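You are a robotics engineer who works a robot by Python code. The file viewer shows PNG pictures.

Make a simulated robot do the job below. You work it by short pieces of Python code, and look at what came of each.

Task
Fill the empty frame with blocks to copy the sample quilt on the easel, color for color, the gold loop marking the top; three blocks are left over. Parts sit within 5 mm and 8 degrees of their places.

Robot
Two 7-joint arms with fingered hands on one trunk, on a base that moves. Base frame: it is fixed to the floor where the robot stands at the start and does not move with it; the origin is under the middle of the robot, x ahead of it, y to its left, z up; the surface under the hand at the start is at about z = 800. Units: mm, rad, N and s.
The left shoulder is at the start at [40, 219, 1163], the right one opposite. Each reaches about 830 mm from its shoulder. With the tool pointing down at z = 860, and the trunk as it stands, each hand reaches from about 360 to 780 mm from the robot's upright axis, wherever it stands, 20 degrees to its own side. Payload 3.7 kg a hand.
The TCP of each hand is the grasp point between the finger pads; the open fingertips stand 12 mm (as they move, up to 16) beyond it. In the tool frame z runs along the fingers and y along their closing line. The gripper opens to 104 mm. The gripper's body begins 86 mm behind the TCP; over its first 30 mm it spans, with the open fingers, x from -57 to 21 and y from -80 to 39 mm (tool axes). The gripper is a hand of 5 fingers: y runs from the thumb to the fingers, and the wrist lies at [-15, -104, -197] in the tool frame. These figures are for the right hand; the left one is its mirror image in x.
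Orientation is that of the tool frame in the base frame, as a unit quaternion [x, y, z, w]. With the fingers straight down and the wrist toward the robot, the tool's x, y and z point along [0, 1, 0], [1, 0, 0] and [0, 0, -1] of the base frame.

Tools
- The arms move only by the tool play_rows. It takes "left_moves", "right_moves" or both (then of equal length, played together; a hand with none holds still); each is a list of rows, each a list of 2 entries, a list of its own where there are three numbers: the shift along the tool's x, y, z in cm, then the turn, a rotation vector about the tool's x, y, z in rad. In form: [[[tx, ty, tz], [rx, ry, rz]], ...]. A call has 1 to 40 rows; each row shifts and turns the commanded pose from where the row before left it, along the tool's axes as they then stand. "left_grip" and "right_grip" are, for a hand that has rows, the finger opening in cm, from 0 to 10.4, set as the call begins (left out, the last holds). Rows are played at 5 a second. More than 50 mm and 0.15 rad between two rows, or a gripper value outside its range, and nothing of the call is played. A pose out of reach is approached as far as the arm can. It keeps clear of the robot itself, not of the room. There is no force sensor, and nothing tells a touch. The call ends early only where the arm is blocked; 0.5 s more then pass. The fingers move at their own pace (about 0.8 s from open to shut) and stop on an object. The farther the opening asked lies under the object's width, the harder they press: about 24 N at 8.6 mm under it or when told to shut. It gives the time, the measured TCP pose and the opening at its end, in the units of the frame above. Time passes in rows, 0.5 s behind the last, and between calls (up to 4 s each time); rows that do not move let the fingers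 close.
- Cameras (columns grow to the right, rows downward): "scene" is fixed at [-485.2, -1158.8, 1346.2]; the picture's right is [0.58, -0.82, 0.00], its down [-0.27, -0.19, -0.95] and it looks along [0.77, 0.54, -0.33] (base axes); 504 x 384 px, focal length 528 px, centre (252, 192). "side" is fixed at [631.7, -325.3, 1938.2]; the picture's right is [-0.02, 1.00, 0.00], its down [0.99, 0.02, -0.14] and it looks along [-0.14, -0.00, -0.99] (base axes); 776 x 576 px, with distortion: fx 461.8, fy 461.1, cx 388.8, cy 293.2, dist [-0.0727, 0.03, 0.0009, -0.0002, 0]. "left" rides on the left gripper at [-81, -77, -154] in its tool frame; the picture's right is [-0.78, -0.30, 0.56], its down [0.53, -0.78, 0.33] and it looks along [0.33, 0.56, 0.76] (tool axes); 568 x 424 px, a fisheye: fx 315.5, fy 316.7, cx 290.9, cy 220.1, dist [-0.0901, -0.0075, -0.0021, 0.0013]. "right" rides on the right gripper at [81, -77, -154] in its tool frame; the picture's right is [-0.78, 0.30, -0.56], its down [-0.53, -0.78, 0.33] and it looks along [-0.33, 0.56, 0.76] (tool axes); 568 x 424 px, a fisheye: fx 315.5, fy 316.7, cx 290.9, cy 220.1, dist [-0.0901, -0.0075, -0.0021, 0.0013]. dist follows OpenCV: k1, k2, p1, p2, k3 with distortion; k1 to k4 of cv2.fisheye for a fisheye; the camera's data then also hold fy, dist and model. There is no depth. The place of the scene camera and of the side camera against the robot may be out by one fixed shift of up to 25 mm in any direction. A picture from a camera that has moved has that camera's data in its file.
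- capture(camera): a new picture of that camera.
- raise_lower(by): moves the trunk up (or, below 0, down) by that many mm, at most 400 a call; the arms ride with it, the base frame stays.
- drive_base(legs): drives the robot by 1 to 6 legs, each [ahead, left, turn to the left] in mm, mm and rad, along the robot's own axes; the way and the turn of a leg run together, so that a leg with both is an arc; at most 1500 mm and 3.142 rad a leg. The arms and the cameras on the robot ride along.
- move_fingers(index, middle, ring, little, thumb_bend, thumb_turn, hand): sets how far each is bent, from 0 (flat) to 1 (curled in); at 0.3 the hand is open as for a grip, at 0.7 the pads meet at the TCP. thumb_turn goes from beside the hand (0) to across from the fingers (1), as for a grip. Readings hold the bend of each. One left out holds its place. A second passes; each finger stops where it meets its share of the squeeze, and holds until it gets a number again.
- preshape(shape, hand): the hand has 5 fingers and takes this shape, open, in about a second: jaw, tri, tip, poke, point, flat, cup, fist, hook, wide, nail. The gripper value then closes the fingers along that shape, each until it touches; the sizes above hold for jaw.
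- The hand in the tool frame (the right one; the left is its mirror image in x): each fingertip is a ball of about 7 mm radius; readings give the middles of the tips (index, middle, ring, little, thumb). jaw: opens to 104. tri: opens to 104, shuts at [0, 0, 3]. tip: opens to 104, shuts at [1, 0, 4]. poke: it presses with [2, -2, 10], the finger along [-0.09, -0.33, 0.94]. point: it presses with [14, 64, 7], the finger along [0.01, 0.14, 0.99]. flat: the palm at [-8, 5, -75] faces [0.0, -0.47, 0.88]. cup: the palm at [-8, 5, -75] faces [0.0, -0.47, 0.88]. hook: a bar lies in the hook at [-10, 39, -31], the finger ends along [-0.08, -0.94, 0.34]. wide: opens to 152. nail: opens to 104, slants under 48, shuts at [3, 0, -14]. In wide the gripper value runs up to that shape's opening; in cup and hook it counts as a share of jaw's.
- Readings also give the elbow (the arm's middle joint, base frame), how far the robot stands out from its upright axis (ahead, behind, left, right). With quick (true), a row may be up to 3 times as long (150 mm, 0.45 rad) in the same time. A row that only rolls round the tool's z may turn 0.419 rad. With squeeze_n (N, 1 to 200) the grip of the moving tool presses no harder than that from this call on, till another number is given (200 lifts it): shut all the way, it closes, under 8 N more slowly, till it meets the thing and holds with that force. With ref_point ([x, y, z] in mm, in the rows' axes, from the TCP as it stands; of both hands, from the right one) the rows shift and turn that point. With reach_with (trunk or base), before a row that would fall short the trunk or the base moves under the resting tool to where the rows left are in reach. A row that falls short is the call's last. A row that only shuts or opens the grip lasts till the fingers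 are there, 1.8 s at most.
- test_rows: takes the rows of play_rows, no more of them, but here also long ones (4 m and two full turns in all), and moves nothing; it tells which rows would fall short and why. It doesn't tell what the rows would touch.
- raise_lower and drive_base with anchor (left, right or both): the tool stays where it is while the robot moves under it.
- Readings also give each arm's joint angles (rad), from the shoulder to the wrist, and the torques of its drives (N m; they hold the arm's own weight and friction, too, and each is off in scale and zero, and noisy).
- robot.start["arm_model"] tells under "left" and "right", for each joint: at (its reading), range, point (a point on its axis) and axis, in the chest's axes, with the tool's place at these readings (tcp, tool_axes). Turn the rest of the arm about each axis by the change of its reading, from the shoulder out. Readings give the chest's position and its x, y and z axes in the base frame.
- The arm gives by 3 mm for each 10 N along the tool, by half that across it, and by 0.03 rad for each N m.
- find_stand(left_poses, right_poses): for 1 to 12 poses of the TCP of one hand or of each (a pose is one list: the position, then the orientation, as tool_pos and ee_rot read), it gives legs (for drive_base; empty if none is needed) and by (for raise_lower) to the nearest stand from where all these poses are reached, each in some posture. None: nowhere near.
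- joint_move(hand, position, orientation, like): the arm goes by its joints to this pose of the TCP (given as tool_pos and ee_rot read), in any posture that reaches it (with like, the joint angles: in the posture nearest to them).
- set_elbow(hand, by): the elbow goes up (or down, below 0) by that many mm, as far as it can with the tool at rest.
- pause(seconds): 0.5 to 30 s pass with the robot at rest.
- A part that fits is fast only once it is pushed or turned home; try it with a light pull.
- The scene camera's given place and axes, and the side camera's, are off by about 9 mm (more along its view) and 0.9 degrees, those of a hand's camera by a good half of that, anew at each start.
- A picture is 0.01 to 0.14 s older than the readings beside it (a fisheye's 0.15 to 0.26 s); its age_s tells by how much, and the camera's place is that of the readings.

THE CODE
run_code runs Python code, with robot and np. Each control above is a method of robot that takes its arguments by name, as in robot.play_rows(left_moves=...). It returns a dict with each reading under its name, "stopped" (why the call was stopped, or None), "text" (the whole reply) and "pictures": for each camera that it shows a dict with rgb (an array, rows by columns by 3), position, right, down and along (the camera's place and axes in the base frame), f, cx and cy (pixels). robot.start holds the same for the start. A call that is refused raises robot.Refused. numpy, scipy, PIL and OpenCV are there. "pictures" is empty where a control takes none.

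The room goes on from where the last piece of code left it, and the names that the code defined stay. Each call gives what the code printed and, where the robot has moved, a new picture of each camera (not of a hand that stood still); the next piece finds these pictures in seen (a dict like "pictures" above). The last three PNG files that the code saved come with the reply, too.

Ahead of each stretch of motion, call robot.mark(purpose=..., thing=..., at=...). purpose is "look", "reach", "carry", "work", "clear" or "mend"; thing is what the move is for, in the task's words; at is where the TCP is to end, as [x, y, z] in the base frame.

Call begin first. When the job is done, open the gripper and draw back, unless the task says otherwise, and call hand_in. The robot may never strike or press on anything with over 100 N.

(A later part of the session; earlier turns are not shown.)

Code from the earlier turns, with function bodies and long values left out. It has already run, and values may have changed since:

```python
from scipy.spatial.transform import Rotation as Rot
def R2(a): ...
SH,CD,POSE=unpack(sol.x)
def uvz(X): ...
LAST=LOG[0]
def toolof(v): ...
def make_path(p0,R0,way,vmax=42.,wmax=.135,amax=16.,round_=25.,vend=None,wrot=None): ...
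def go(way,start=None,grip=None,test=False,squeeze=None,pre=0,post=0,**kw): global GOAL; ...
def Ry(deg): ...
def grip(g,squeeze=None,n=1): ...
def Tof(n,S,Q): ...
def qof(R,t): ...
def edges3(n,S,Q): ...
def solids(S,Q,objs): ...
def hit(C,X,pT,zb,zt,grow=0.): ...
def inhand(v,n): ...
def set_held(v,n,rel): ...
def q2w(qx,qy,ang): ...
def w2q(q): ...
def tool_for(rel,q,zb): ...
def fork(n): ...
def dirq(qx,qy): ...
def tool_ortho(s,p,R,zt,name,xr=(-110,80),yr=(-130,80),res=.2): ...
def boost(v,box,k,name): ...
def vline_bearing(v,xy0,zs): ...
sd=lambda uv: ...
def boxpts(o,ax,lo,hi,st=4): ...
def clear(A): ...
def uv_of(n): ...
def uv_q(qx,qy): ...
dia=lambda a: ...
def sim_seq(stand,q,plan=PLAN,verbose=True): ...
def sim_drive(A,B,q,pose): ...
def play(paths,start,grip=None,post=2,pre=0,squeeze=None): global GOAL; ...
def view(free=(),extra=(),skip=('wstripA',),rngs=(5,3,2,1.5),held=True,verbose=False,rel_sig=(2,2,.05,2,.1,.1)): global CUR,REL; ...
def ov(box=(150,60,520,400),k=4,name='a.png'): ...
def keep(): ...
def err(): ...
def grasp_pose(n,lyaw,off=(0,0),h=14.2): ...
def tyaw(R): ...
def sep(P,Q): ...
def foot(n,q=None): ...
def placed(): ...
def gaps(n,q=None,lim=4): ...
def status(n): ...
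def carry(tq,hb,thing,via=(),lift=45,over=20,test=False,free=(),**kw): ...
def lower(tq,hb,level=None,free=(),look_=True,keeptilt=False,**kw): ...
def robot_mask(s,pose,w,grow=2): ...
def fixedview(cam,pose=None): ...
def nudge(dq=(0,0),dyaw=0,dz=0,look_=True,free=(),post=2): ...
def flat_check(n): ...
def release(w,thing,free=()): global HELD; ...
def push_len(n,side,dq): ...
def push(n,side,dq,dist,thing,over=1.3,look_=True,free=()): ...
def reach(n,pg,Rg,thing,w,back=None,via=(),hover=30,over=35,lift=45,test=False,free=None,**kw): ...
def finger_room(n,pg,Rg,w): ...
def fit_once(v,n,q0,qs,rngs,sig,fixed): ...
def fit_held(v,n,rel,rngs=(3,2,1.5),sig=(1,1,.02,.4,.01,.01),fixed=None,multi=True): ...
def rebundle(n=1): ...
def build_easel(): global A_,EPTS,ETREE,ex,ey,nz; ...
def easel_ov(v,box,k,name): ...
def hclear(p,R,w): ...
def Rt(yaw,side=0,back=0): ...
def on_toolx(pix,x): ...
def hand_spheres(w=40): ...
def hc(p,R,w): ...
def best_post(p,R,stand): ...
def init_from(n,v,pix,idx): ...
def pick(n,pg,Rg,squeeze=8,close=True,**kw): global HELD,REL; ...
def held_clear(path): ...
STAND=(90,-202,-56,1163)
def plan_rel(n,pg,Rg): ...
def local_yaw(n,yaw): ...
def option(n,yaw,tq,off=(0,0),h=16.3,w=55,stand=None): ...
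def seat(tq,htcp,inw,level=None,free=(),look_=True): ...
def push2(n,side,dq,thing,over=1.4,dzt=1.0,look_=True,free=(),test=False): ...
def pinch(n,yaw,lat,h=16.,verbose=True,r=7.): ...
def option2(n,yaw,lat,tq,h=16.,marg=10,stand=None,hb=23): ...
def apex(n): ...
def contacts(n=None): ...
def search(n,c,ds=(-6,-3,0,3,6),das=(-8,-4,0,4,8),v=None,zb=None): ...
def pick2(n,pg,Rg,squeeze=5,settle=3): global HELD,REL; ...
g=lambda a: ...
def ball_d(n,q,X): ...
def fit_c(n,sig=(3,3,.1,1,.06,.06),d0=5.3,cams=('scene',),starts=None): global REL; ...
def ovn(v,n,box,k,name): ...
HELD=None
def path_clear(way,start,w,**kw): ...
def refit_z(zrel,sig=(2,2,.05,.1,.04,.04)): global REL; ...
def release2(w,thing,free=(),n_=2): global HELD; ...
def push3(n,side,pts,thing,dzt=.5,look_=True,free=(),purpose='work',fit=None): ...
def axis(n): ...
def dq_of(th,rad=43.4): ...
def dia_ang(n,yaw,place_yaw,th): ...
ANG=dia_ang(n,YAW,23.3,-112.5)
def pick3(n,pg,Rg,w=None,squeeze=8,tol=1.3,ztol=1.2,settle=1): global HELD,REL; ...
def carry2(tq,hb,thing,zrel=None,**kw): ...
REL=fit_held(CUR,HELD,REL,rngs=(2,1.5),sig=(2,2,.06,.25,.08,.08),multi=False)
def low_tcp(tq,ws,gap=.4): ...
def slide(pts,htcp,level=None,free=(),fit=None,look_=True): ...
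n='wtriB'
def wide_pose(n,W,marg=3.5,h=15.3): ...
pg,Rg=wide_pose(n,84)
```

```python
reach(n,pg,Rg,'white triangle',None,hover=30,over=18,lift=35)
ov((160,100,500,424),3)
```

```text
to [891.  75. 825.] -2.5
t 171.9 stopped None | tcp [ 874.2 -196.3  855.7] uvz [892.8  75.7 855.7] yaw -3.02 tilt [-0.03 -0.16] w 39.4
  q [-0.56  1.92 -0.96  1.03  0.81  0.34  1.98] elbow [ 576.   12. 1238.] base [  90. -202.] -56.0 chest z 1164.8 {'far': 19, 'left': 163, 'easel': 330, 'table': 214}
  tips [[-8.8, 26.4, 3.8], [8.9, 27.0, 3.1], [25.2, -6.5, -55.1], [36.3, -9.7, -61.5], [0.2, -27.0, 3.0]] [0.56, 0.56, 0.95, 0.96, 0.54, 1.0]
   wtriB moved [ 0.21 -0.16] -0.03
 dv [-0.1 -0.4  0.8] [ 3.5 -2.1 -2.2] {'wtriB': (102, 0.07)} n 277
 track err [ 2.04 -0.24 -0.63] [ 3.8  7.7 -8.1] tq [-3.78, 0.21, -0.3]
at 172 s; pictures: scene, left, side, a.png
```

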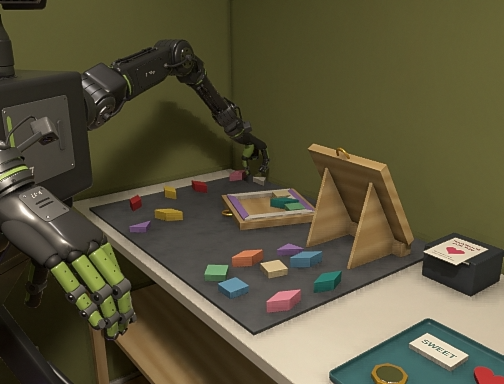

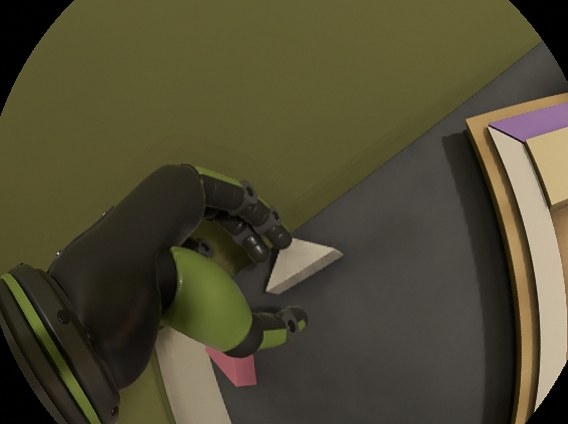

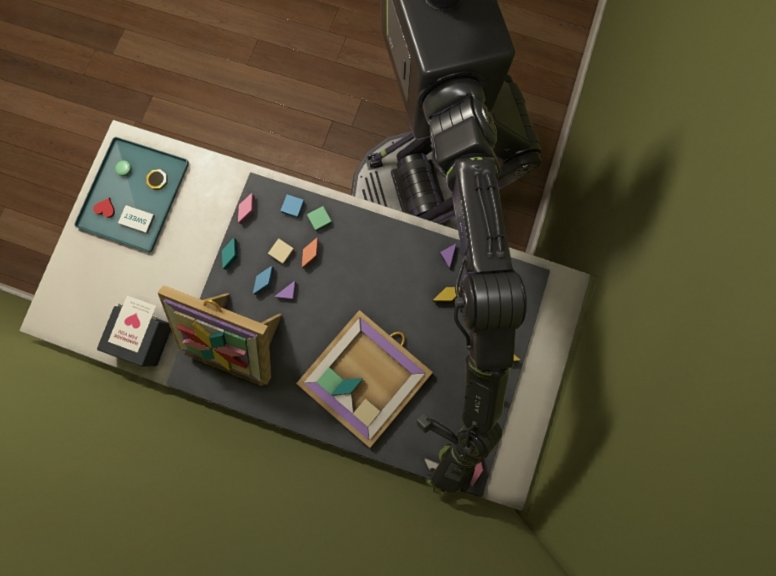

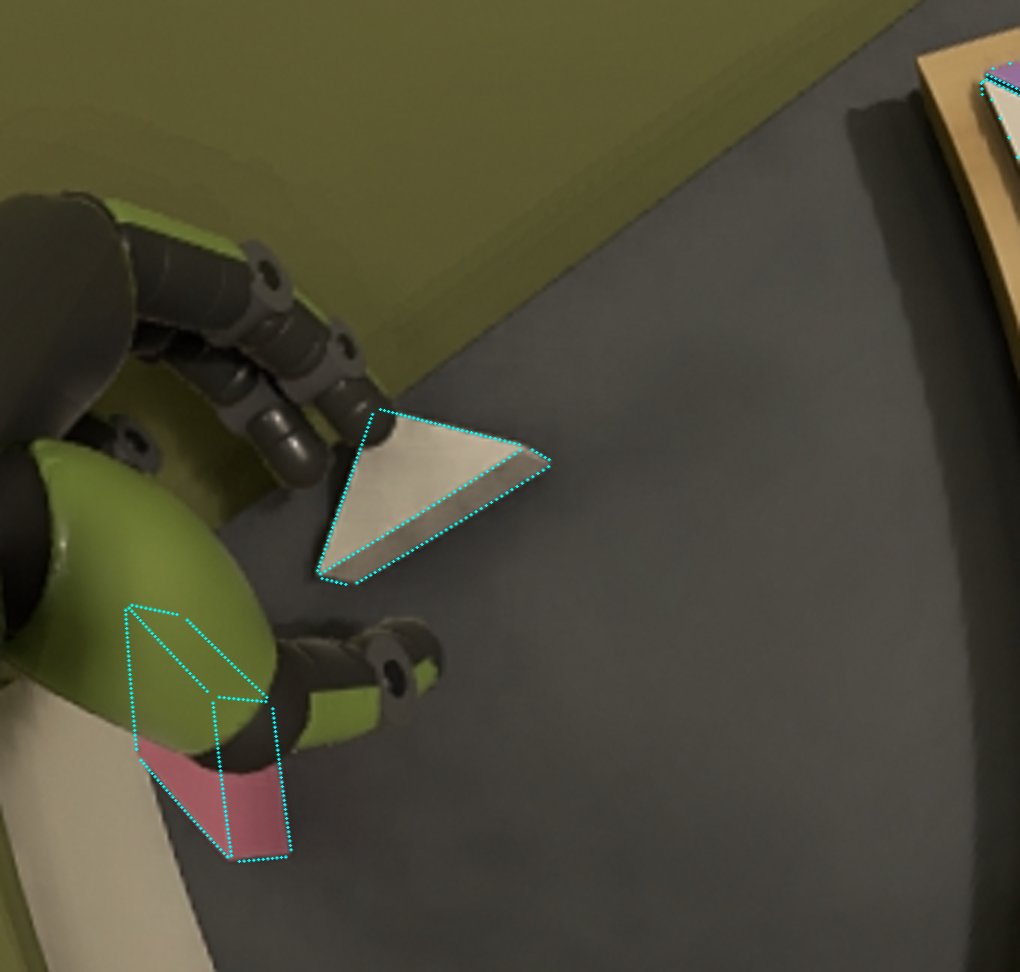

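```python
pg,Rg=wide_pose(n,84,marg=3.5,h=15.4)
go([(pg,Rg)],start=toolof(CUR),amax=6,vend=5,post=2,grip=8.4); view(free=[n]); err()
p,R=toolof(CUR); e=Rg.T@(p-pg); print(' off in tool axes',e.round(2),'h',p[2]-SH['z0'],np.array(LAST['left_fingertips'])[[0,1,4]].tolist(),LAST['left_joint torques']); contacts(n)
ov((160,100,500,424),3)
```

```text
wtriB moved [-0.37  0.21] 0.08
 dv [-0.3 -0.9 -0.6] [ 0.7 -2.9 -1.3] {'pinkB': (50, 0.24), 'wtriB': (114, 0.1)} n 272
 track err [-0.16  0.24  0.62] [-0.9 -4.8  2. ] tq [-3.82, 0.34, -0.23]
 off in tool axes [ 0.17 -0.23 -0.62] h 16.022903286118776 [[-8.7, 48.8, 3.7], [8.7, 48.9, 3.8], [0.0, -50.8, 2.9]] [3.55, 17.51, 0.25, -3.82, 0.34, -0.23, 0.02]
   ['idx e0 d8.9 ends 42/3 below top 2.9', 'mid e1 d9.2 ends 3/41 below top 3.0', 'th e2 d63.9 ends 32/32 below top 2.6']
at 173 s; pictures: scene, left, side, a.png
```

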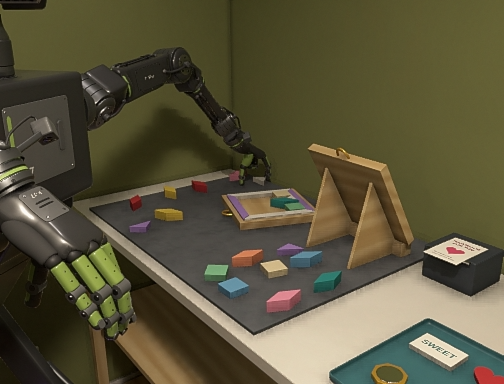

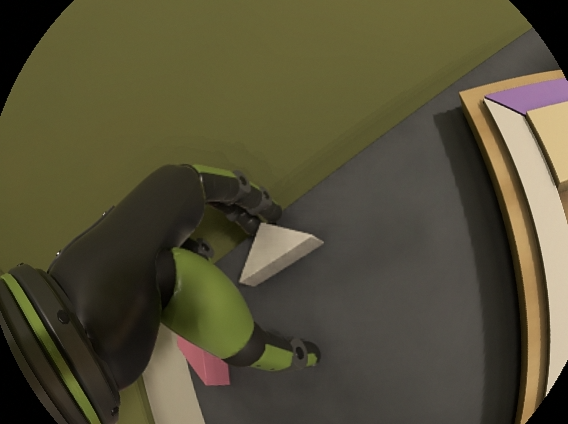

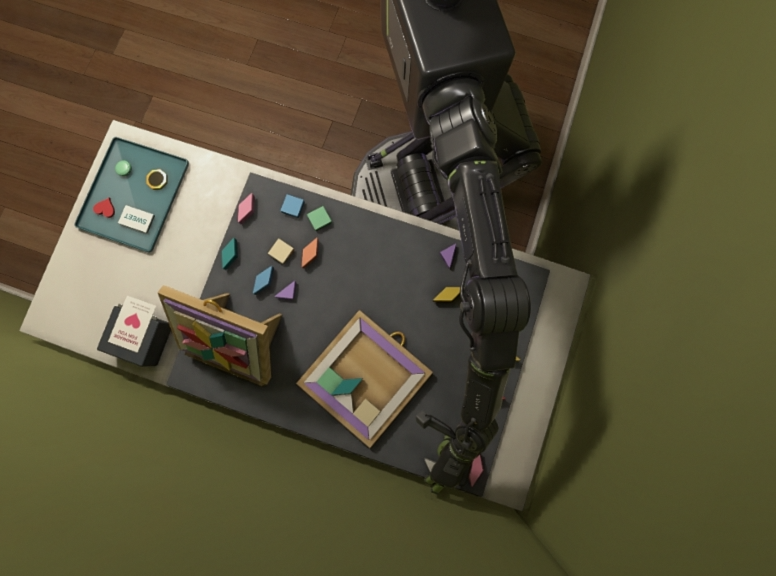

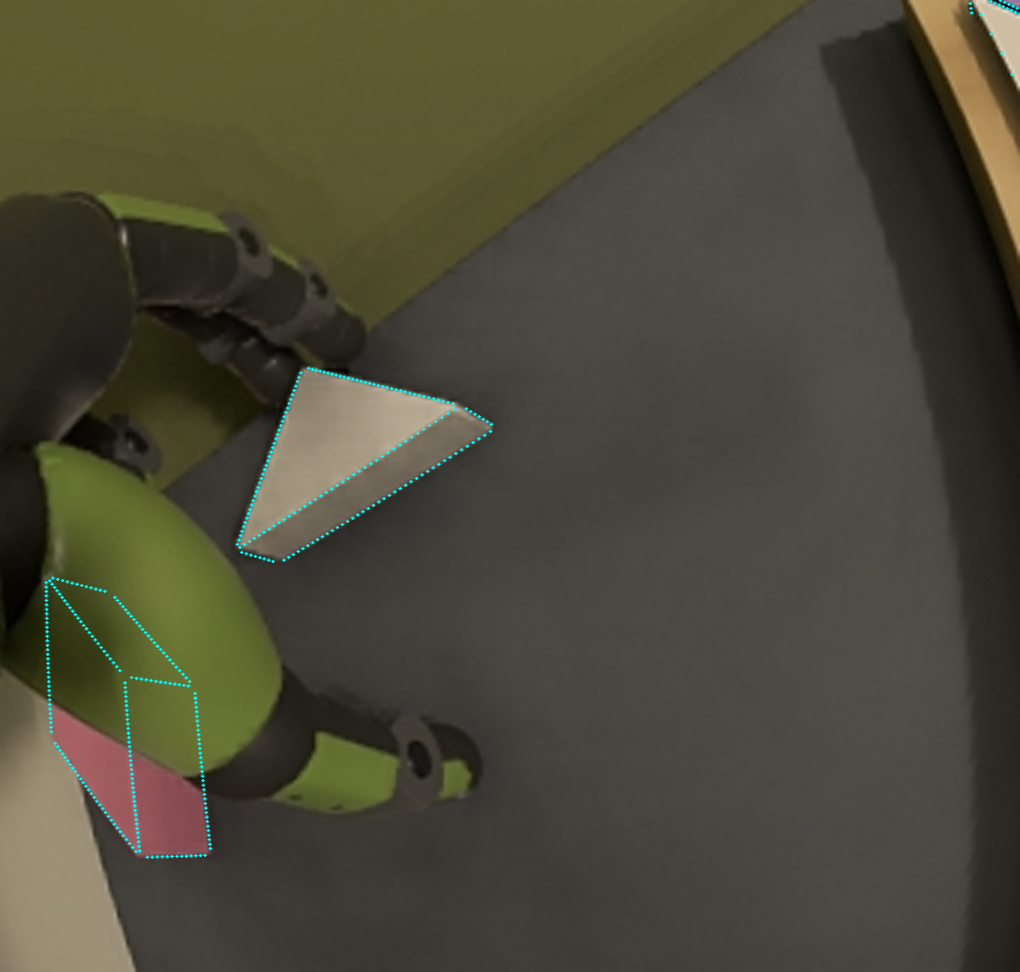

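```python
grip(0,8,n=3); fork(n)
p,R=toolof(CUR); q=POSE[n].copy(); q[:2]=(p+R@[0,-2,0])[:2]; POSE[n]=q
view(skip=(n,)); search(n,q,ds=(-2,0,2),das=(-5,0,5)); view(free=[n]); REL=inhand(CUR,n); HELD=n
print(LAST['left_width'],np.array(LAST['left_fingertips'])[[0,1,4]].tolist(),REL[1].round(2),'phi',tyaw(toolof(CUR)[1])-apex(n)); contacts()
ov((200,170,400,380),5)
```

```text
dv [ 0.3 -0.7 -0.3] [ 0.1 -0.7 -0.9] {'pstripA': (15, 0.21), 'creamB': (47, 0.21)} n 169
 search 0.8 [0.72, 0.73, 0.76, 0.77, 0.8]
   wtriB moved [-0.03 -0.01] -0.0
 dv [ 0.4 -0.6 -0.3] [-0.4 -0.2 -0.4] {'pstripA': (15, 0.21), 'wtriB': (48, 0.08)} n 218
21.9 [[-8.6, 14.1, 3.8], [9.3, 15.9, 3.6], [0.7, -20.8, 3.0]] [ 1.36 -4.64 15.84] phi 1.9426349561997314
   ['idx e0 d5.1 ends 37/8 below top 3.3', 'mid e1 d5.4 ends 7/38 below top 3.1', 'th e2 d5.7 ends 33/30 below top 2.8']
at 177 s; pictures: scene, left, side, a.png
```

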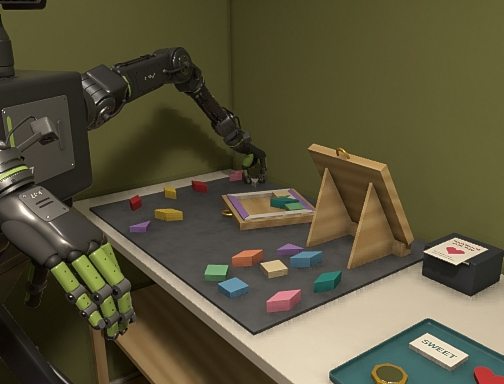

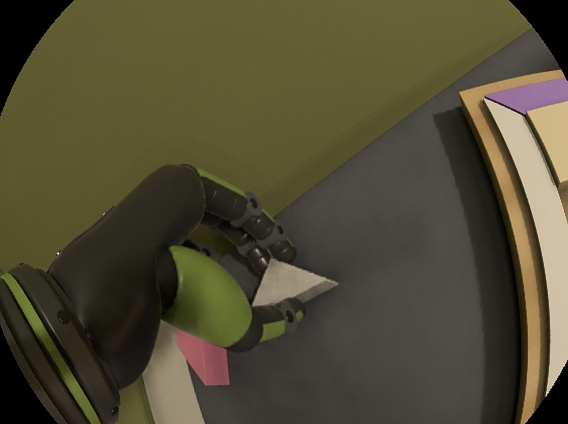

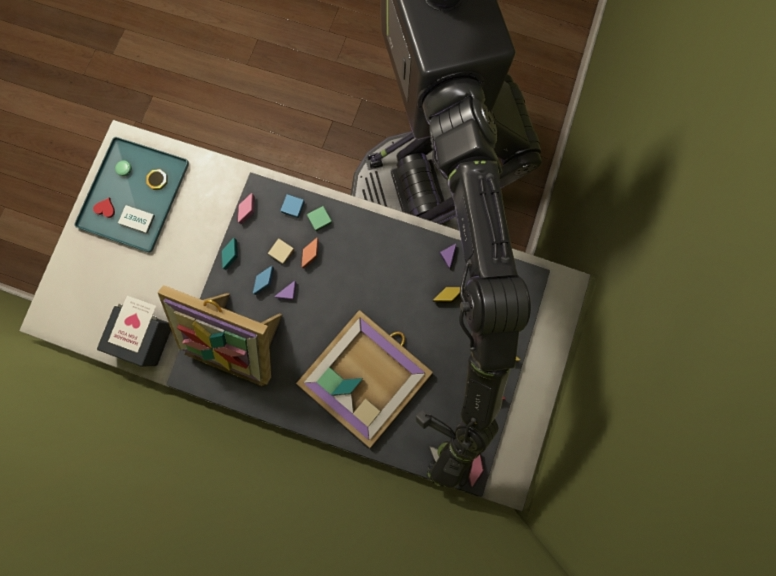

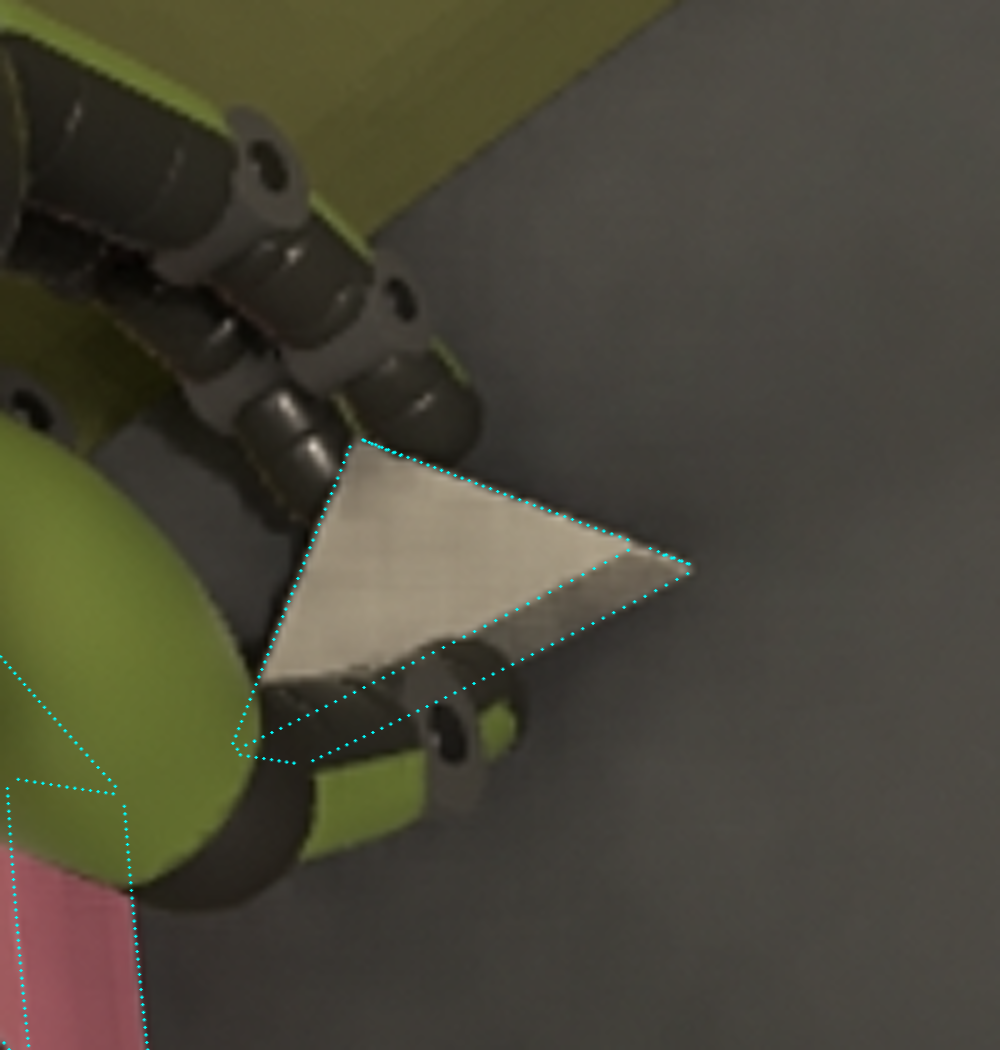

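```python
carry2(q2w(0,45,180),26,'white triangle',lift=45,over=22,test=True)
carry2(q2w(0,45,180),26,'white triangle',lift=45,over=22)
print(np.array(LAST['left_fingertips'])[[0,1,4]].tolist())
ov((160,100,500,424),4)
```

```text
to [ 733. -134.  852.] -19.7 clear (171, 24, 11)
14 rows every row is in reach (np.True_, 0.5, {'far': 23, 'left': 165, 'easel': 171, 'table': 193}, array([ 0.38,  1.95, -1.16,  2.  ,  0.56, -0.49,  1.65]))
 to [ 733. -134.  852.] -19.7 clear (171, 24, 11)
t 180.9 stopped None | tcp [ 658.3 -348.1  851.9] uvz [ 732.5 -134.   851.9] yaw -19.63 tilt [0.   0.51] w 21.0
  q [ 0.32  1.97 -1.13  1.99  0.52 -0.46  1.72] elbow [ 527.   78. 1268.] base [  90. -202.] -56.0 chest z 1163.9 {'far': 181, 'left': 172, 'easel': 174, 'table': 220}
  tips [[-8.6, 14.1, 3.8], [9.3, 15.9, 3.6], [24.7, -3.0, -65.7], [37.2, -6.3, -71.2], [-0.7, -20.6, 2.6]] [0.65, 0.63, 1.0, 1.0, 0.59, 1.0]
 dv [-0.1 -0.5 -1.4] [ 0.5 -2.7  0.7] {'ptriA': (2, 0.29), 'pstripB': (95, 0.22), 'creamB': (3, 0.56)} n 549
 held moved xyz [-0.48 -0.68 -0.  ] yaw,tilt deg [ 0.71 -0.39  0.96] score [0.75, 0.65, 0.76, 0.74, 0.74, 0.75, 0.67] n 46 med 0.08 [] sd z,yaw 0.25 0.46
 track err [-0.83 -0.29  1.25] [-4.2  1.5  1.1] tq [0.4, -0.34, 0.0]
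  wtriB quilt [  -1.65   45.38 -179.23] bottom 27.23 tilt [-0.43 -1.15] {}
   ['idx e0 d4.5 ends 37/8 below top 3.2', 'mid e1 d5.9 ends 7/38 below top 3.1', 'th e2 d5.5 ends 33/30 below top 2.4']
[[-8.6, 14.1, 3.8], [9.3, 15.9, 3.6], [-0.7, -20.6, 2.6]]
at 181 s; pictures: scene, left, side, a.png
```

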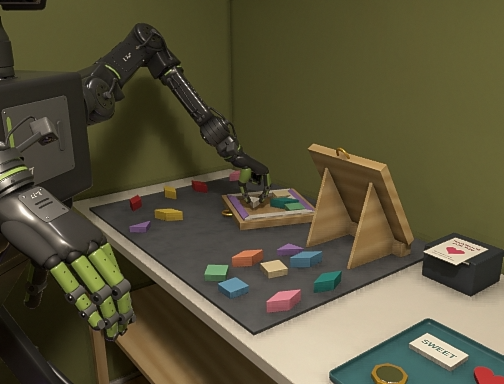

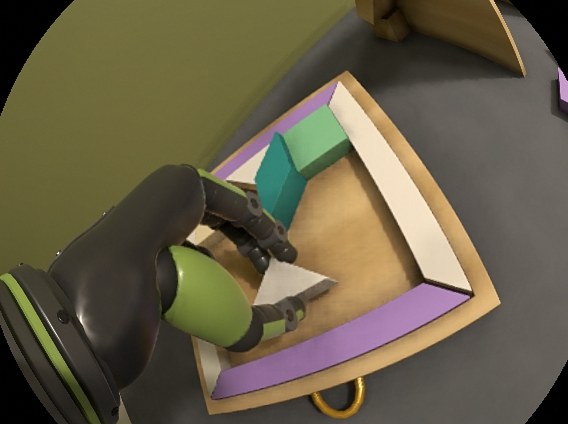

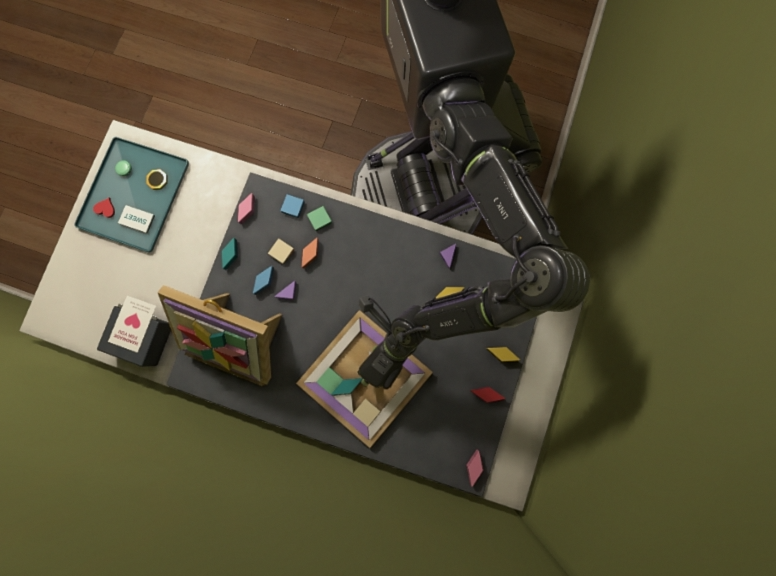

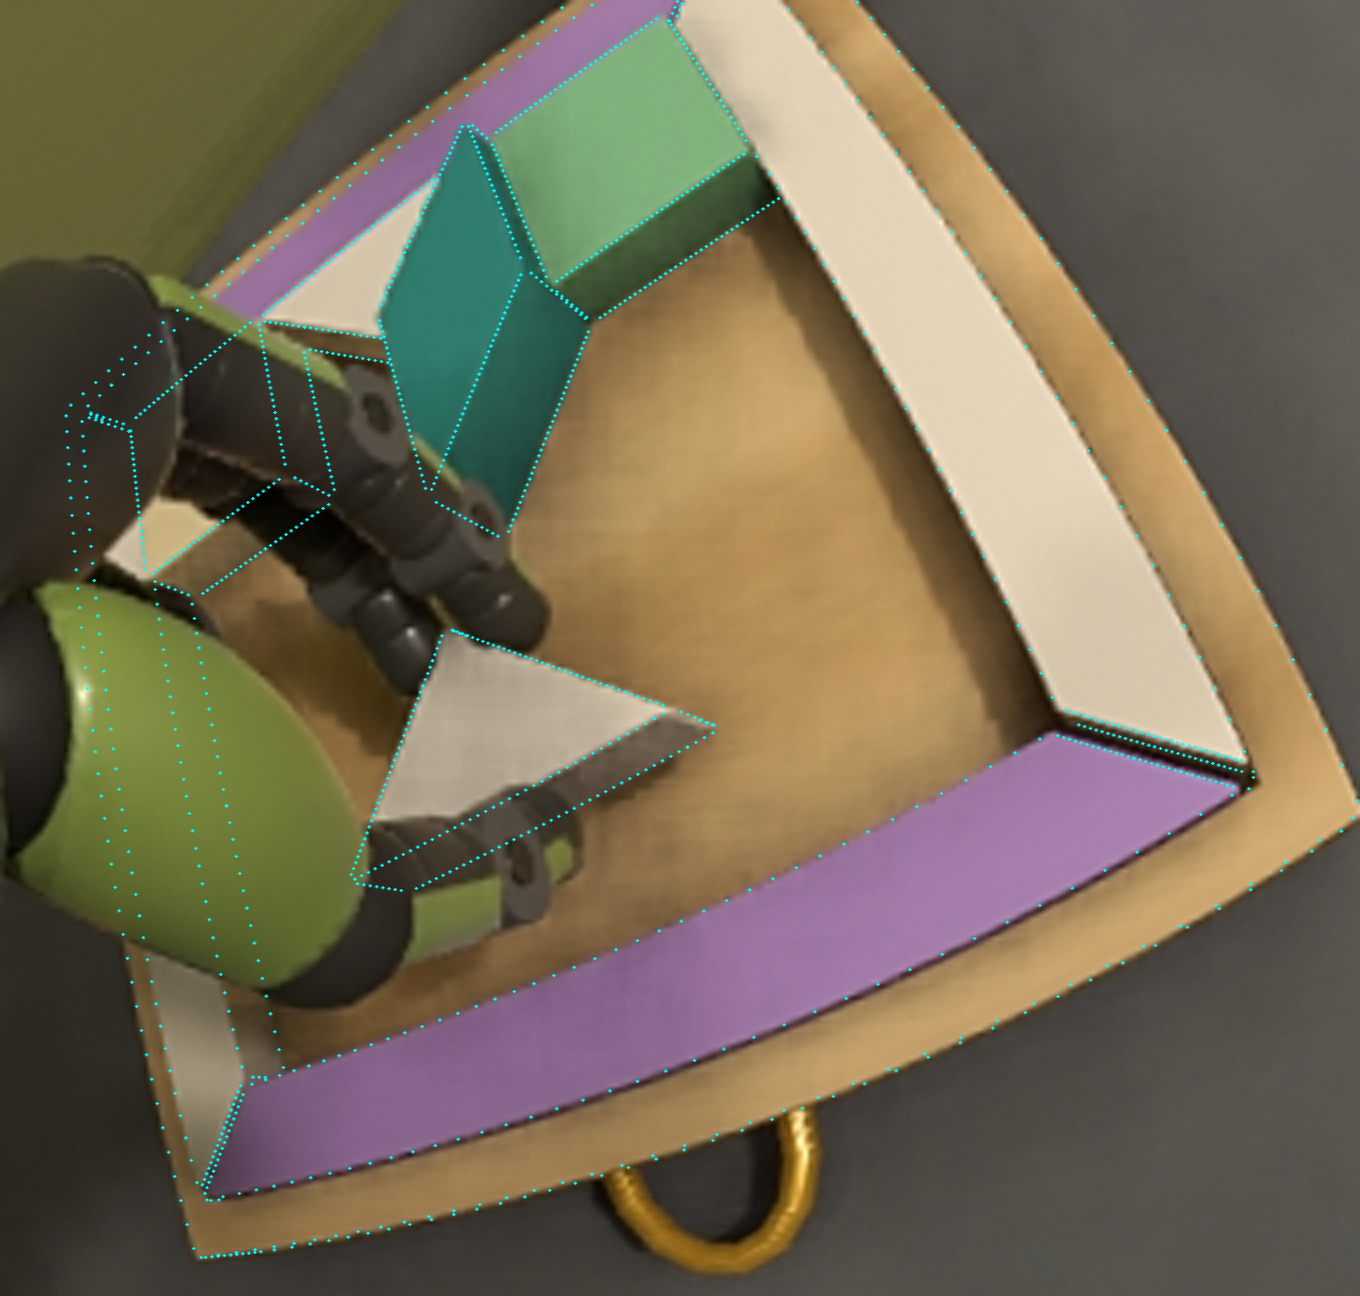

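```python
keep()
pd,Rd=tool_for(REL,q2w(0,46.5,180),SH['z0']+15.7); print(finger_room(n,pd,Rd,33))
lower(q2w(0,46.5,180),15.7,look_=False)
release2(3.3,'white triangle',n_=1); err()
p,R=toolof(CUR); print(p[2]-SH['z0'],np.array(LAST['left_fingertips'])[[0,1,4]].tolist()); contacts(n)
ov((200,170,440,400),4)
```

```text
{'thN/pstripB': 4.4}
 dv [ 0.1  0.5 -0.9] [ 0.6 -1.2  1.1] {'ptriA': (2, 0.24), 'creamB': (6, 0.37)} n 580
 search 0.48 [0.38, 0.38, 0.38, 0.39, 0.48]
   wtriB moved [0.11 0.26] 0.01
 dv [ 0.1  0.5 -0.9] [ 0.5 -1.1  1.1] {'ptriA': (2, 0.23), 'creamB': (6, 0.44), 'wtriA': (39, 0.21), 'wtriB': (45, 0.09)} n 625
  wtriB quilt [  1.92  46.75 179.68] bottom 15.17 tilt None {}
 track err [ 0.86  0.92 -0.45] [ 4.4 -1.4  5.5] tq [-0.05, -0.21, -0.21]
31.157722011660667 [[-8.9, 24.4, 4.2], [9.8, 22.9, 4.3], [0.9, -24.6, 3.2]]
   ['idx e0 d12.5 ends 44/1 below top 3.5', 'mid e1 d11.0 ends 2/43 below top 3.2', 'th e2 d9.3 ends 33/30 below top 3.0']
at 183 s; pictures: scene, left, side, a.png
```

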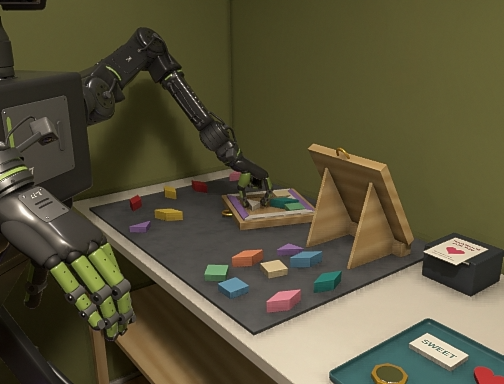

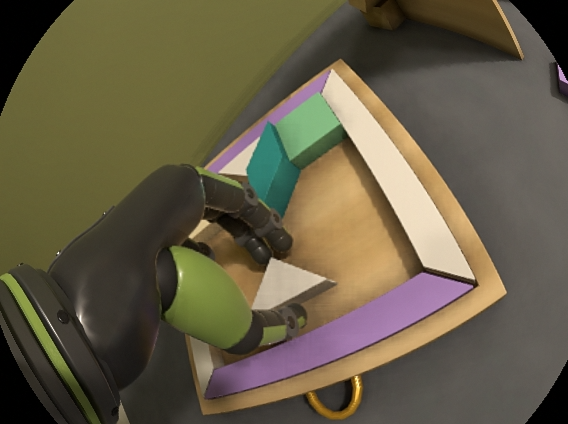

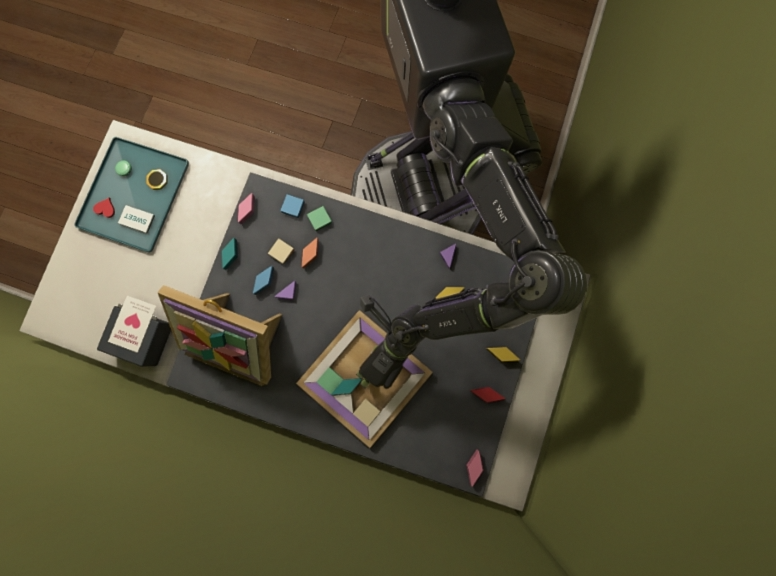

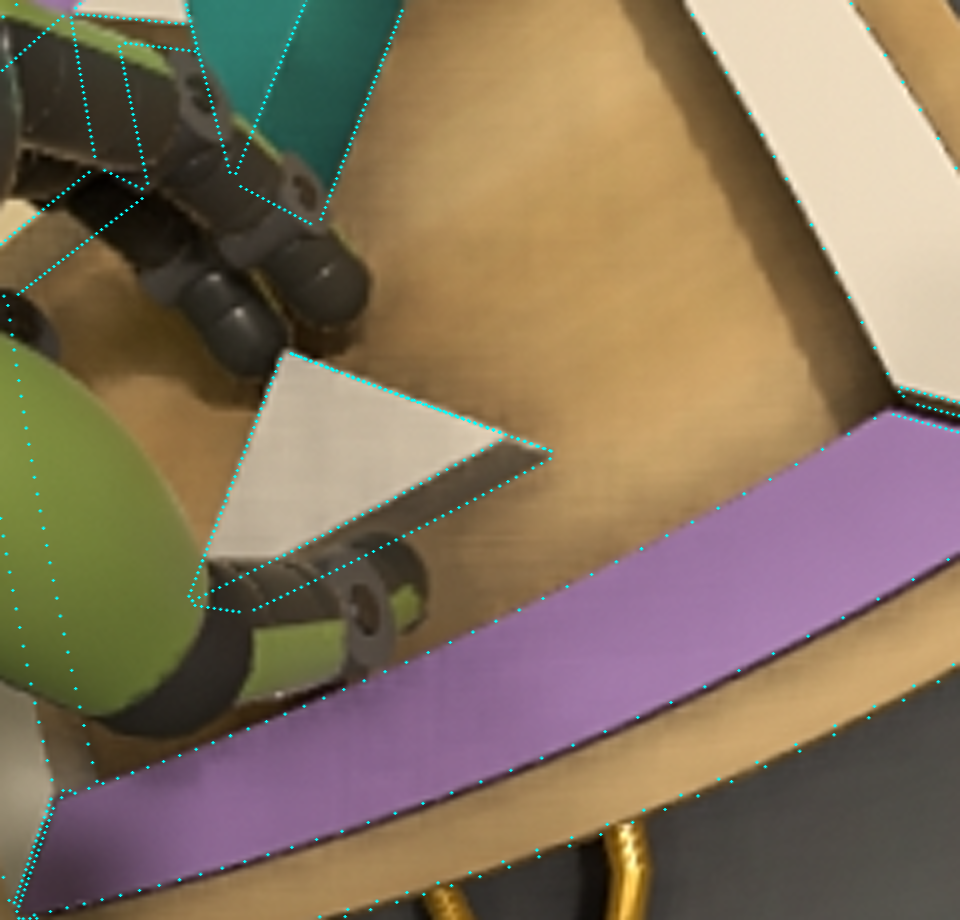

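```python
def push_notch(n,tq,thing,over=1.2,up=2.,thumb_h=28.6,test=False,free=(),tilt_end=0):
    p,R=toolof(CUR); T=np.array(LAST['left_fingertips']); w=LAST['left_width']; fi=np.array([0,w/2+7.3,3.8]); th=np.array([0,-w/2-11,11.5])
    need=SH['z0']+thumb_h-(R@th+p)[2]-up; ang=-need/(th[1]-fi[1])
    R1=R@Rot.from_rotvec([ang,0,0]).as_matrix(); d=-dirq(*(R2(np.radians(tq[2]))@[0,1])); hh=SH['st']/np.sqrt(2)*2/3
    ap0=POSE[n][:2]+R2(POSE[n][2])@[0,hh]; q1=q2w(*tq); ap1=q1[:2]+R2(q1[2])@[0,hh]; z=(R@fi+p)[2]+up
    F0=np.r_[ap0,z]-d*(1.1+2.5); F1=np.r_[ap1,z]-d*(1.1-over)
    R2_=R1@Rot.from_rotvec([np.radians(tilt_end),0,0]).as_matrix()
    pa,pb=F0-R1@fi,F1-R2_@fi
    print('  tilt',round(np.degrees(ang),1),'thumb low',round((R1@th+pa)[2]-SH['z0'],1),'travel',np.linalg.norm(F1-F0).round(1),finger_room(n,pa,R1,w),finger_room(n,pb,R2_,w),hclear(pb,R2_,w))
    if test: return
    robot.mark(purpose='work',thing=thing,at=[*pb.round()])
    play(make_path(p,R,[(pa,R1)],amax=9)+make_path(pa,R1,[(pb,R2_)],amax=4,vmax=8,vend=3),(p,R),post=2)
    fork(n); view(skip=(n,)+tuple(free)); search(n,q1,ds=(-2,0,2),das=(-2,2),zb=SH['z0']+SH['ff']); view(free=[n]+list(free)); err(); status(n)
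push_notch(n,(0,69.35,180),'white triangle',test=True)
```

```text
tilt 8.2 thumb low 28.6 travel 26.4 {'thN/pstripB': 4.6} {'thumb/pstripB': 2.4, 'thN/pstripB': 1.9} easel 178(18) far 207(12) mat 35(15)
at 183 s; pictures: none, as the robot has not moved
```

```python
push_notch(n,(0,69.35,180),'white triangle')
ov((160,130,500,424),4)
```

```text
tilt 8.2 thumb low 28.6 travel 26.4 {'thN/pstripB': 4.6} {'thumb/pstripB': 2.4, 'thN/pstripB': 1.9} easel 178(18) far 207(12) mat 35(15)
 dv [-0.1  0.2  0.4] [-0.4  1.1  0.1] {'pstripB': (70, 0.43), 'wtriA': (40, 0.25)} n 608
 search 0.49 [0.49, 0.49, 0.49, 0.49, 0.49]
   wtriB moved [-0.01 -0.01] 0.0
 dv [-0.1  0.2  0.4] [-0.5  1.1  0.1] {'pstripB': (59, 0.48), 'wtriA': (39, 0.25), 'wtriB': (18, 0.1)} n 616
 track err [ 0.19 -0.81  0.01] [-4.9 -1.3 -3.3] tq [-0.71, -0.13, -0.02]
  wtriB quilt [ -1.12  69.06 179.97] bottom 15.17 tilt None {'pstripB': 0.36}
at 186 s; pictures: scene, left, side, a.png
```

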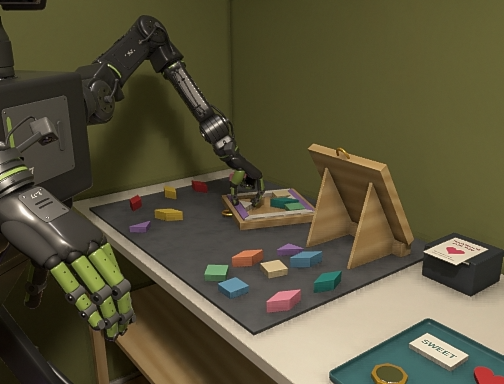

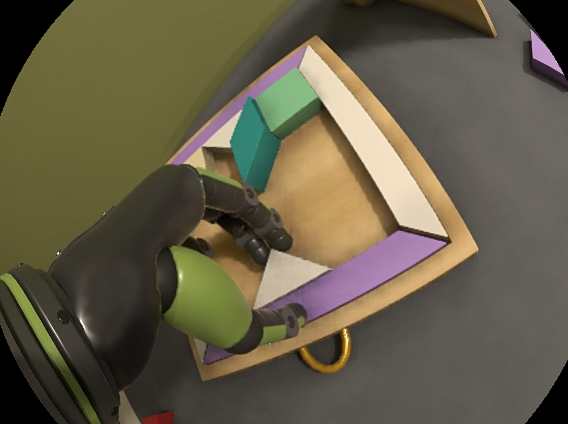

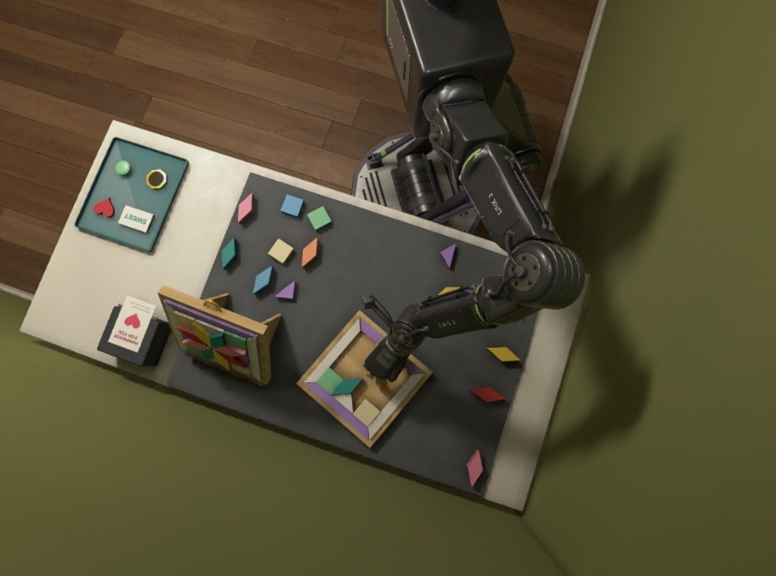

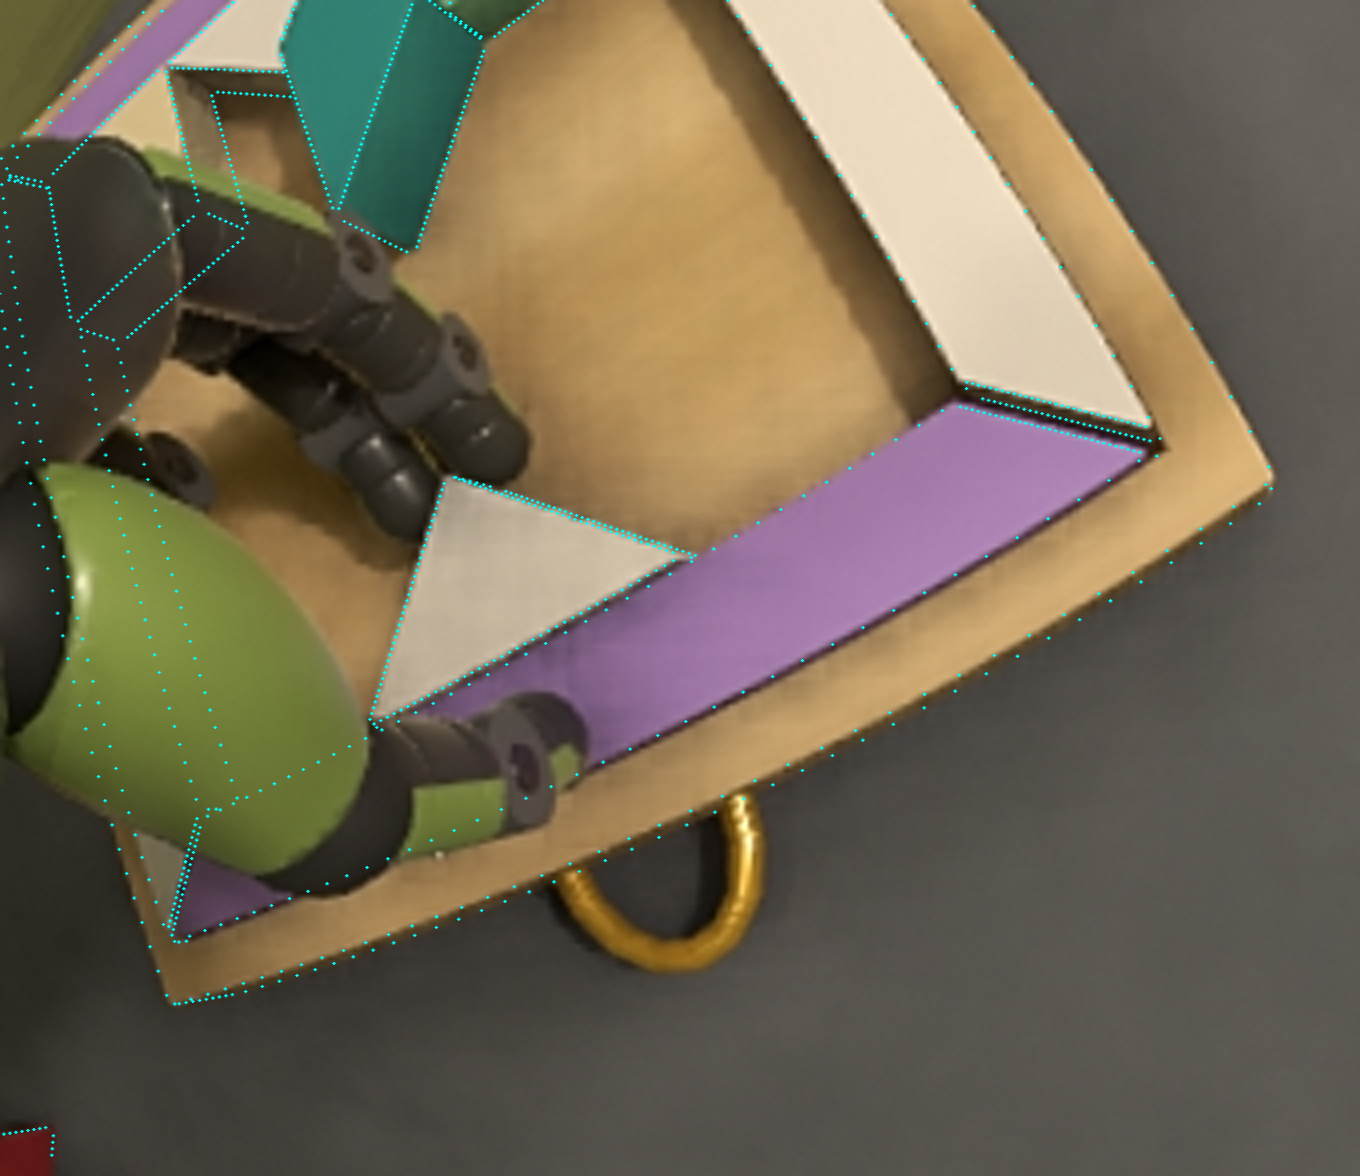

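```python
keep()
n='ptriA'; print(uv_of(n),apex(n))
def tri_pose(n,h=15.6,fwd=0,phi=0):
    pg,Rg,w=pinch(n,apex(n)+phi,0,h=h,verbose=False); return pg,Rg@Rot.from_rotvec([np.radians(fwd),0,0]).as_matrix()
for st in[STAND,(60,-202,-45,1163),(90,-202,-56,1230),(40,-202,-56,1163),(90,-260,-70,1163)]:
  for fwd in(0,3):
    pg,Rg=tri_pose(n,15.6,fwd); rel=plan_rel(n,pg,Rg); pd,Rd=tool_for(rel,q2w(-67.5,0,-90),SH['z0']+22)
    print(st,fwd,best_post(pg,Rg,st),hclear(pg,Rg,38),hclear(pg+[0,0,50],Rg,38),finger_room(n,pg,Rg,38),'|',tyaw(Rd),best_post(pd,Rd,st),hclear(pd,Rd,34),hclear(pd+[0,0,25],Rd,34))
for m,yaws in(('creamA',(-105,-15)),('greenB',(-43,-133)),('ptriB',(-87,)),('pinkB',(73.9,)),('redB',(-16.5,28.5)),('yellowB',(-24.5,20.5)),('redA',(-58.5,-13.5)),('yellowA',(18.5,-116.5,63.5)),('tealA',(-111,-66)),('pinkA',(-116,-71))):
    for y in yaws:
        P=np.r_[POSE[m][:2],SH['z0']+20]; print(m,y,[best_post(P,Ry(y),st) for st in[STAND,(90,-202,-56,1230),(30,-202,-56,1163),(30,-202,-45,1200)]],hclear(P,Ry(y),45))
```

```text
[ 636.996 -392.226] 57.23004770824627
(90, -202, -56, 1163) 0 (0.08, 1.5) easel 31(15) far 289(18) mat 19(15) easel 34(18) far 289(18) mat 69(15) {} | 68.3 (0.34, 1.58) easel 1(0) far 158(18) mat 41(15) easel 8(0) far 158(18) mat 66(15)
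(90, -202, -56, 1163) 3 (0.08, 1.52) easel 31(15) far 284(18) mat 17(15) easel 30(18) far 284(18) mat 67(15) {} | 68.3 (0.34, 1.59) easel 8(0) far 155(18) mat 39(15) easel 17(0) far 155(18) mat 64(15)
(60, -202, -45, 1163) 0 (0.13, 1.15) easel 31(15) far 289(18) mat 19(15) easel 34(18) far 289(18) mat 69(15) {} | 68.3 (0.32, 1.24) easel 1(0) far 158(18) mat 41(15) easel 8(0) far 158(18) mat 66(15)
(60, -202, -45, 1163) 3 (0.14, 1.18) easel 31(15) far 284(18) mat 17(15) easel 30(18) far 284(18) mat 67(15) {} | 68.3 (0.3, 1.26) easel 8(0) far 155(18) mat 39(15) easel 17(0) far 155(18) mat 64(15)
(90, -202, -56, 1230) 0 (0.18, 1.37) easel 31(15) far 289(18) mat 19(15) easel 34(18) far 289(18) mat 69(15) {} | 68.3 (0.37, 1.47) easel 1(0) far 158(18) mat 41(15) easel 8(0) far 158(18) mat 66(15)
(90, -202, -56, 1230) 3 (0.19, 1.4) easel 31(15) far 284(18) mat 17(15) easel 30(18) far 284(18) mat 67(15) {} | 68.3 (0.37, 1.48) easel 8(0) far 155(18) mat 39(15) easel 17(0) far 155(18) mat 64(15)
(40, -202, -56, 1163) 0 (0.2, 1.33) easel 31(15) far 289(18) mat 19(15) easel 34(18) far 289(18) mat 69(15) {} | 68.3 (0.42, 1.34) easel 1(0) far 158(18) mat 41(15) easel 8(0) far 158(18) mat 66(15)
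(40, -202, -56, 1163) 3 (0.19, 1.35) easel 31(15) far 284(18) mat 17(15) easel 30(18) far 284(18) mat 67(15) {} | 68.3 (0.44, 1.35) easel 8(0) far 155(18) mat 39(15) easel 17(0) far 155(18) mat 64(15)
(90, -260, -70, 1163) 0 (0.07, 1.91) easel 31(15) far 289(18) mat 19(15) easel 34(18) far 289(18) mat 69(15) {} | 68.3 (0.59, 1.81) easel 1(0) far 158(18) mat 41(15) easel 8(0) far 158(18) mat 66(15)
(90, -260, -70, 1163) 3 (0.07, 1.92) easel 31(15) far 284(18) mat 17(15) easel 30(18) far 284(18) mat 67(15) {} | 68.3 (0.6, 1.81) easel 8(0) far 155(18) mat 39(15) easel 17(0) far 155(18) mat 64(15)
creamA -105 [(0.67, 1.84), (0.74, 1.72), (0.67, 1.63), (0.65, 1.38)] easel 81(0) far 329(0) mat 23(15)
creamA -15 [(0.49, 2.02), (0.56, 1.9), (0.6, 1.9), (0.64, 1.66)] easel 108(12) far 365(12) mat 23(15)
greenB -43 [(0.07, 2.45), (0.22, 2.29), (0.16, 2.36), (0.37, 2.15)] easel 210(17) far 480(17) mat 23(15)
greenB -133 [(0.4, 2.12), (0.53, 1.99), (0.57, 1.94), (0.62, 1.72)] easel 151(0) far 397(0) mat 23(15)
ptriB -87 [(0.1, 2.42), (0.25, 2.26), (0.23, 2.28), (0.29, 2.22)] easel 380(12) far 483(0) mat 23(15)
pinkB 73.9 [(0.61, 0.65), None, None, None] easel 366(0) far 8(18) mat 23(15)
redB -16.5 [(0.61, 1.58), (0.67, 1.45), (0.65, 1.34), (0.75, 1.29)] easel 427(18) far 196(12) mat 23(15)
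redB 28.5 [(0.64, 1.81), (0.67, 1.68), (0.69, 1.58), (0.69, 1.5)] easel 358(18) far 207(13) mat 23(15)
yellowB -24.5 [(0.47, 1.8), (0.59, 1.67), (0.54, 1.63), (0.66, 1.61)] easel 485(18) far 299(12) mat 23(15)
yellowB 20.5 [(0.44, 2.07), (0.54, 1.94), (0.61, 1.9), (0.65, 1.86)] easel 400(18) far 305(12) mat 23(15)
redA -58.5 [(0.28, 1.89), (0.37, 1.77), (0.29, 1.78), (0.41, 1.79)] easel 496(12) far 425(17) mat 23(15)
redA -13.5 [(0.26, 2.17), (0.26, 2.04), (0.41, 2.08), (0.43, 2.09)] easel 510(5) far 423(12) mat 23(15)
yellowA 18.5 [None, (0.07, 2.45), (0.03, 2.48), (0.14, 2.37)] easel 322(18) far 400(12) mat 23(15)
yellowA -116.5 [(0.22, 2.01), (0.26, 1.89), (0.22, 1.81), (0.43, 1.73)] easel 353(7) far 339(0) mat 23(15)
yellowA 63.5 [None, (0.12, 2.39), (0.12, 2.39), (0.23, 2.24)] easel 256(18) far 395(18) mat 23(15)
tealA -111 [(0.61, 1.24), (0.76, 1.1), (0.64, 0.94), None] easel 20(0) far 272(0) mat 23(15)
tealA -66 [(0.71, 1.56), (0.62, 1.43), (0.76, 1.36), (0.62, 1.03)] easel 53(17) far 320(7) mat 23(15)
pinkA -116 [(0.71, 1.58), (0.72, 1.45), (0.65, 1.4), (0.62, 1.08)] easel 131(0) far 385(0) mat 23(15)
pinkA -71 [(0.66, 1.81), (0.6, 1.69), (0.71, 1.69), (0.64, 1.42)] easel 168(17) far 440(7) mat 23(15)
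at 186 s; pictures: none, as the robot has not moved
```

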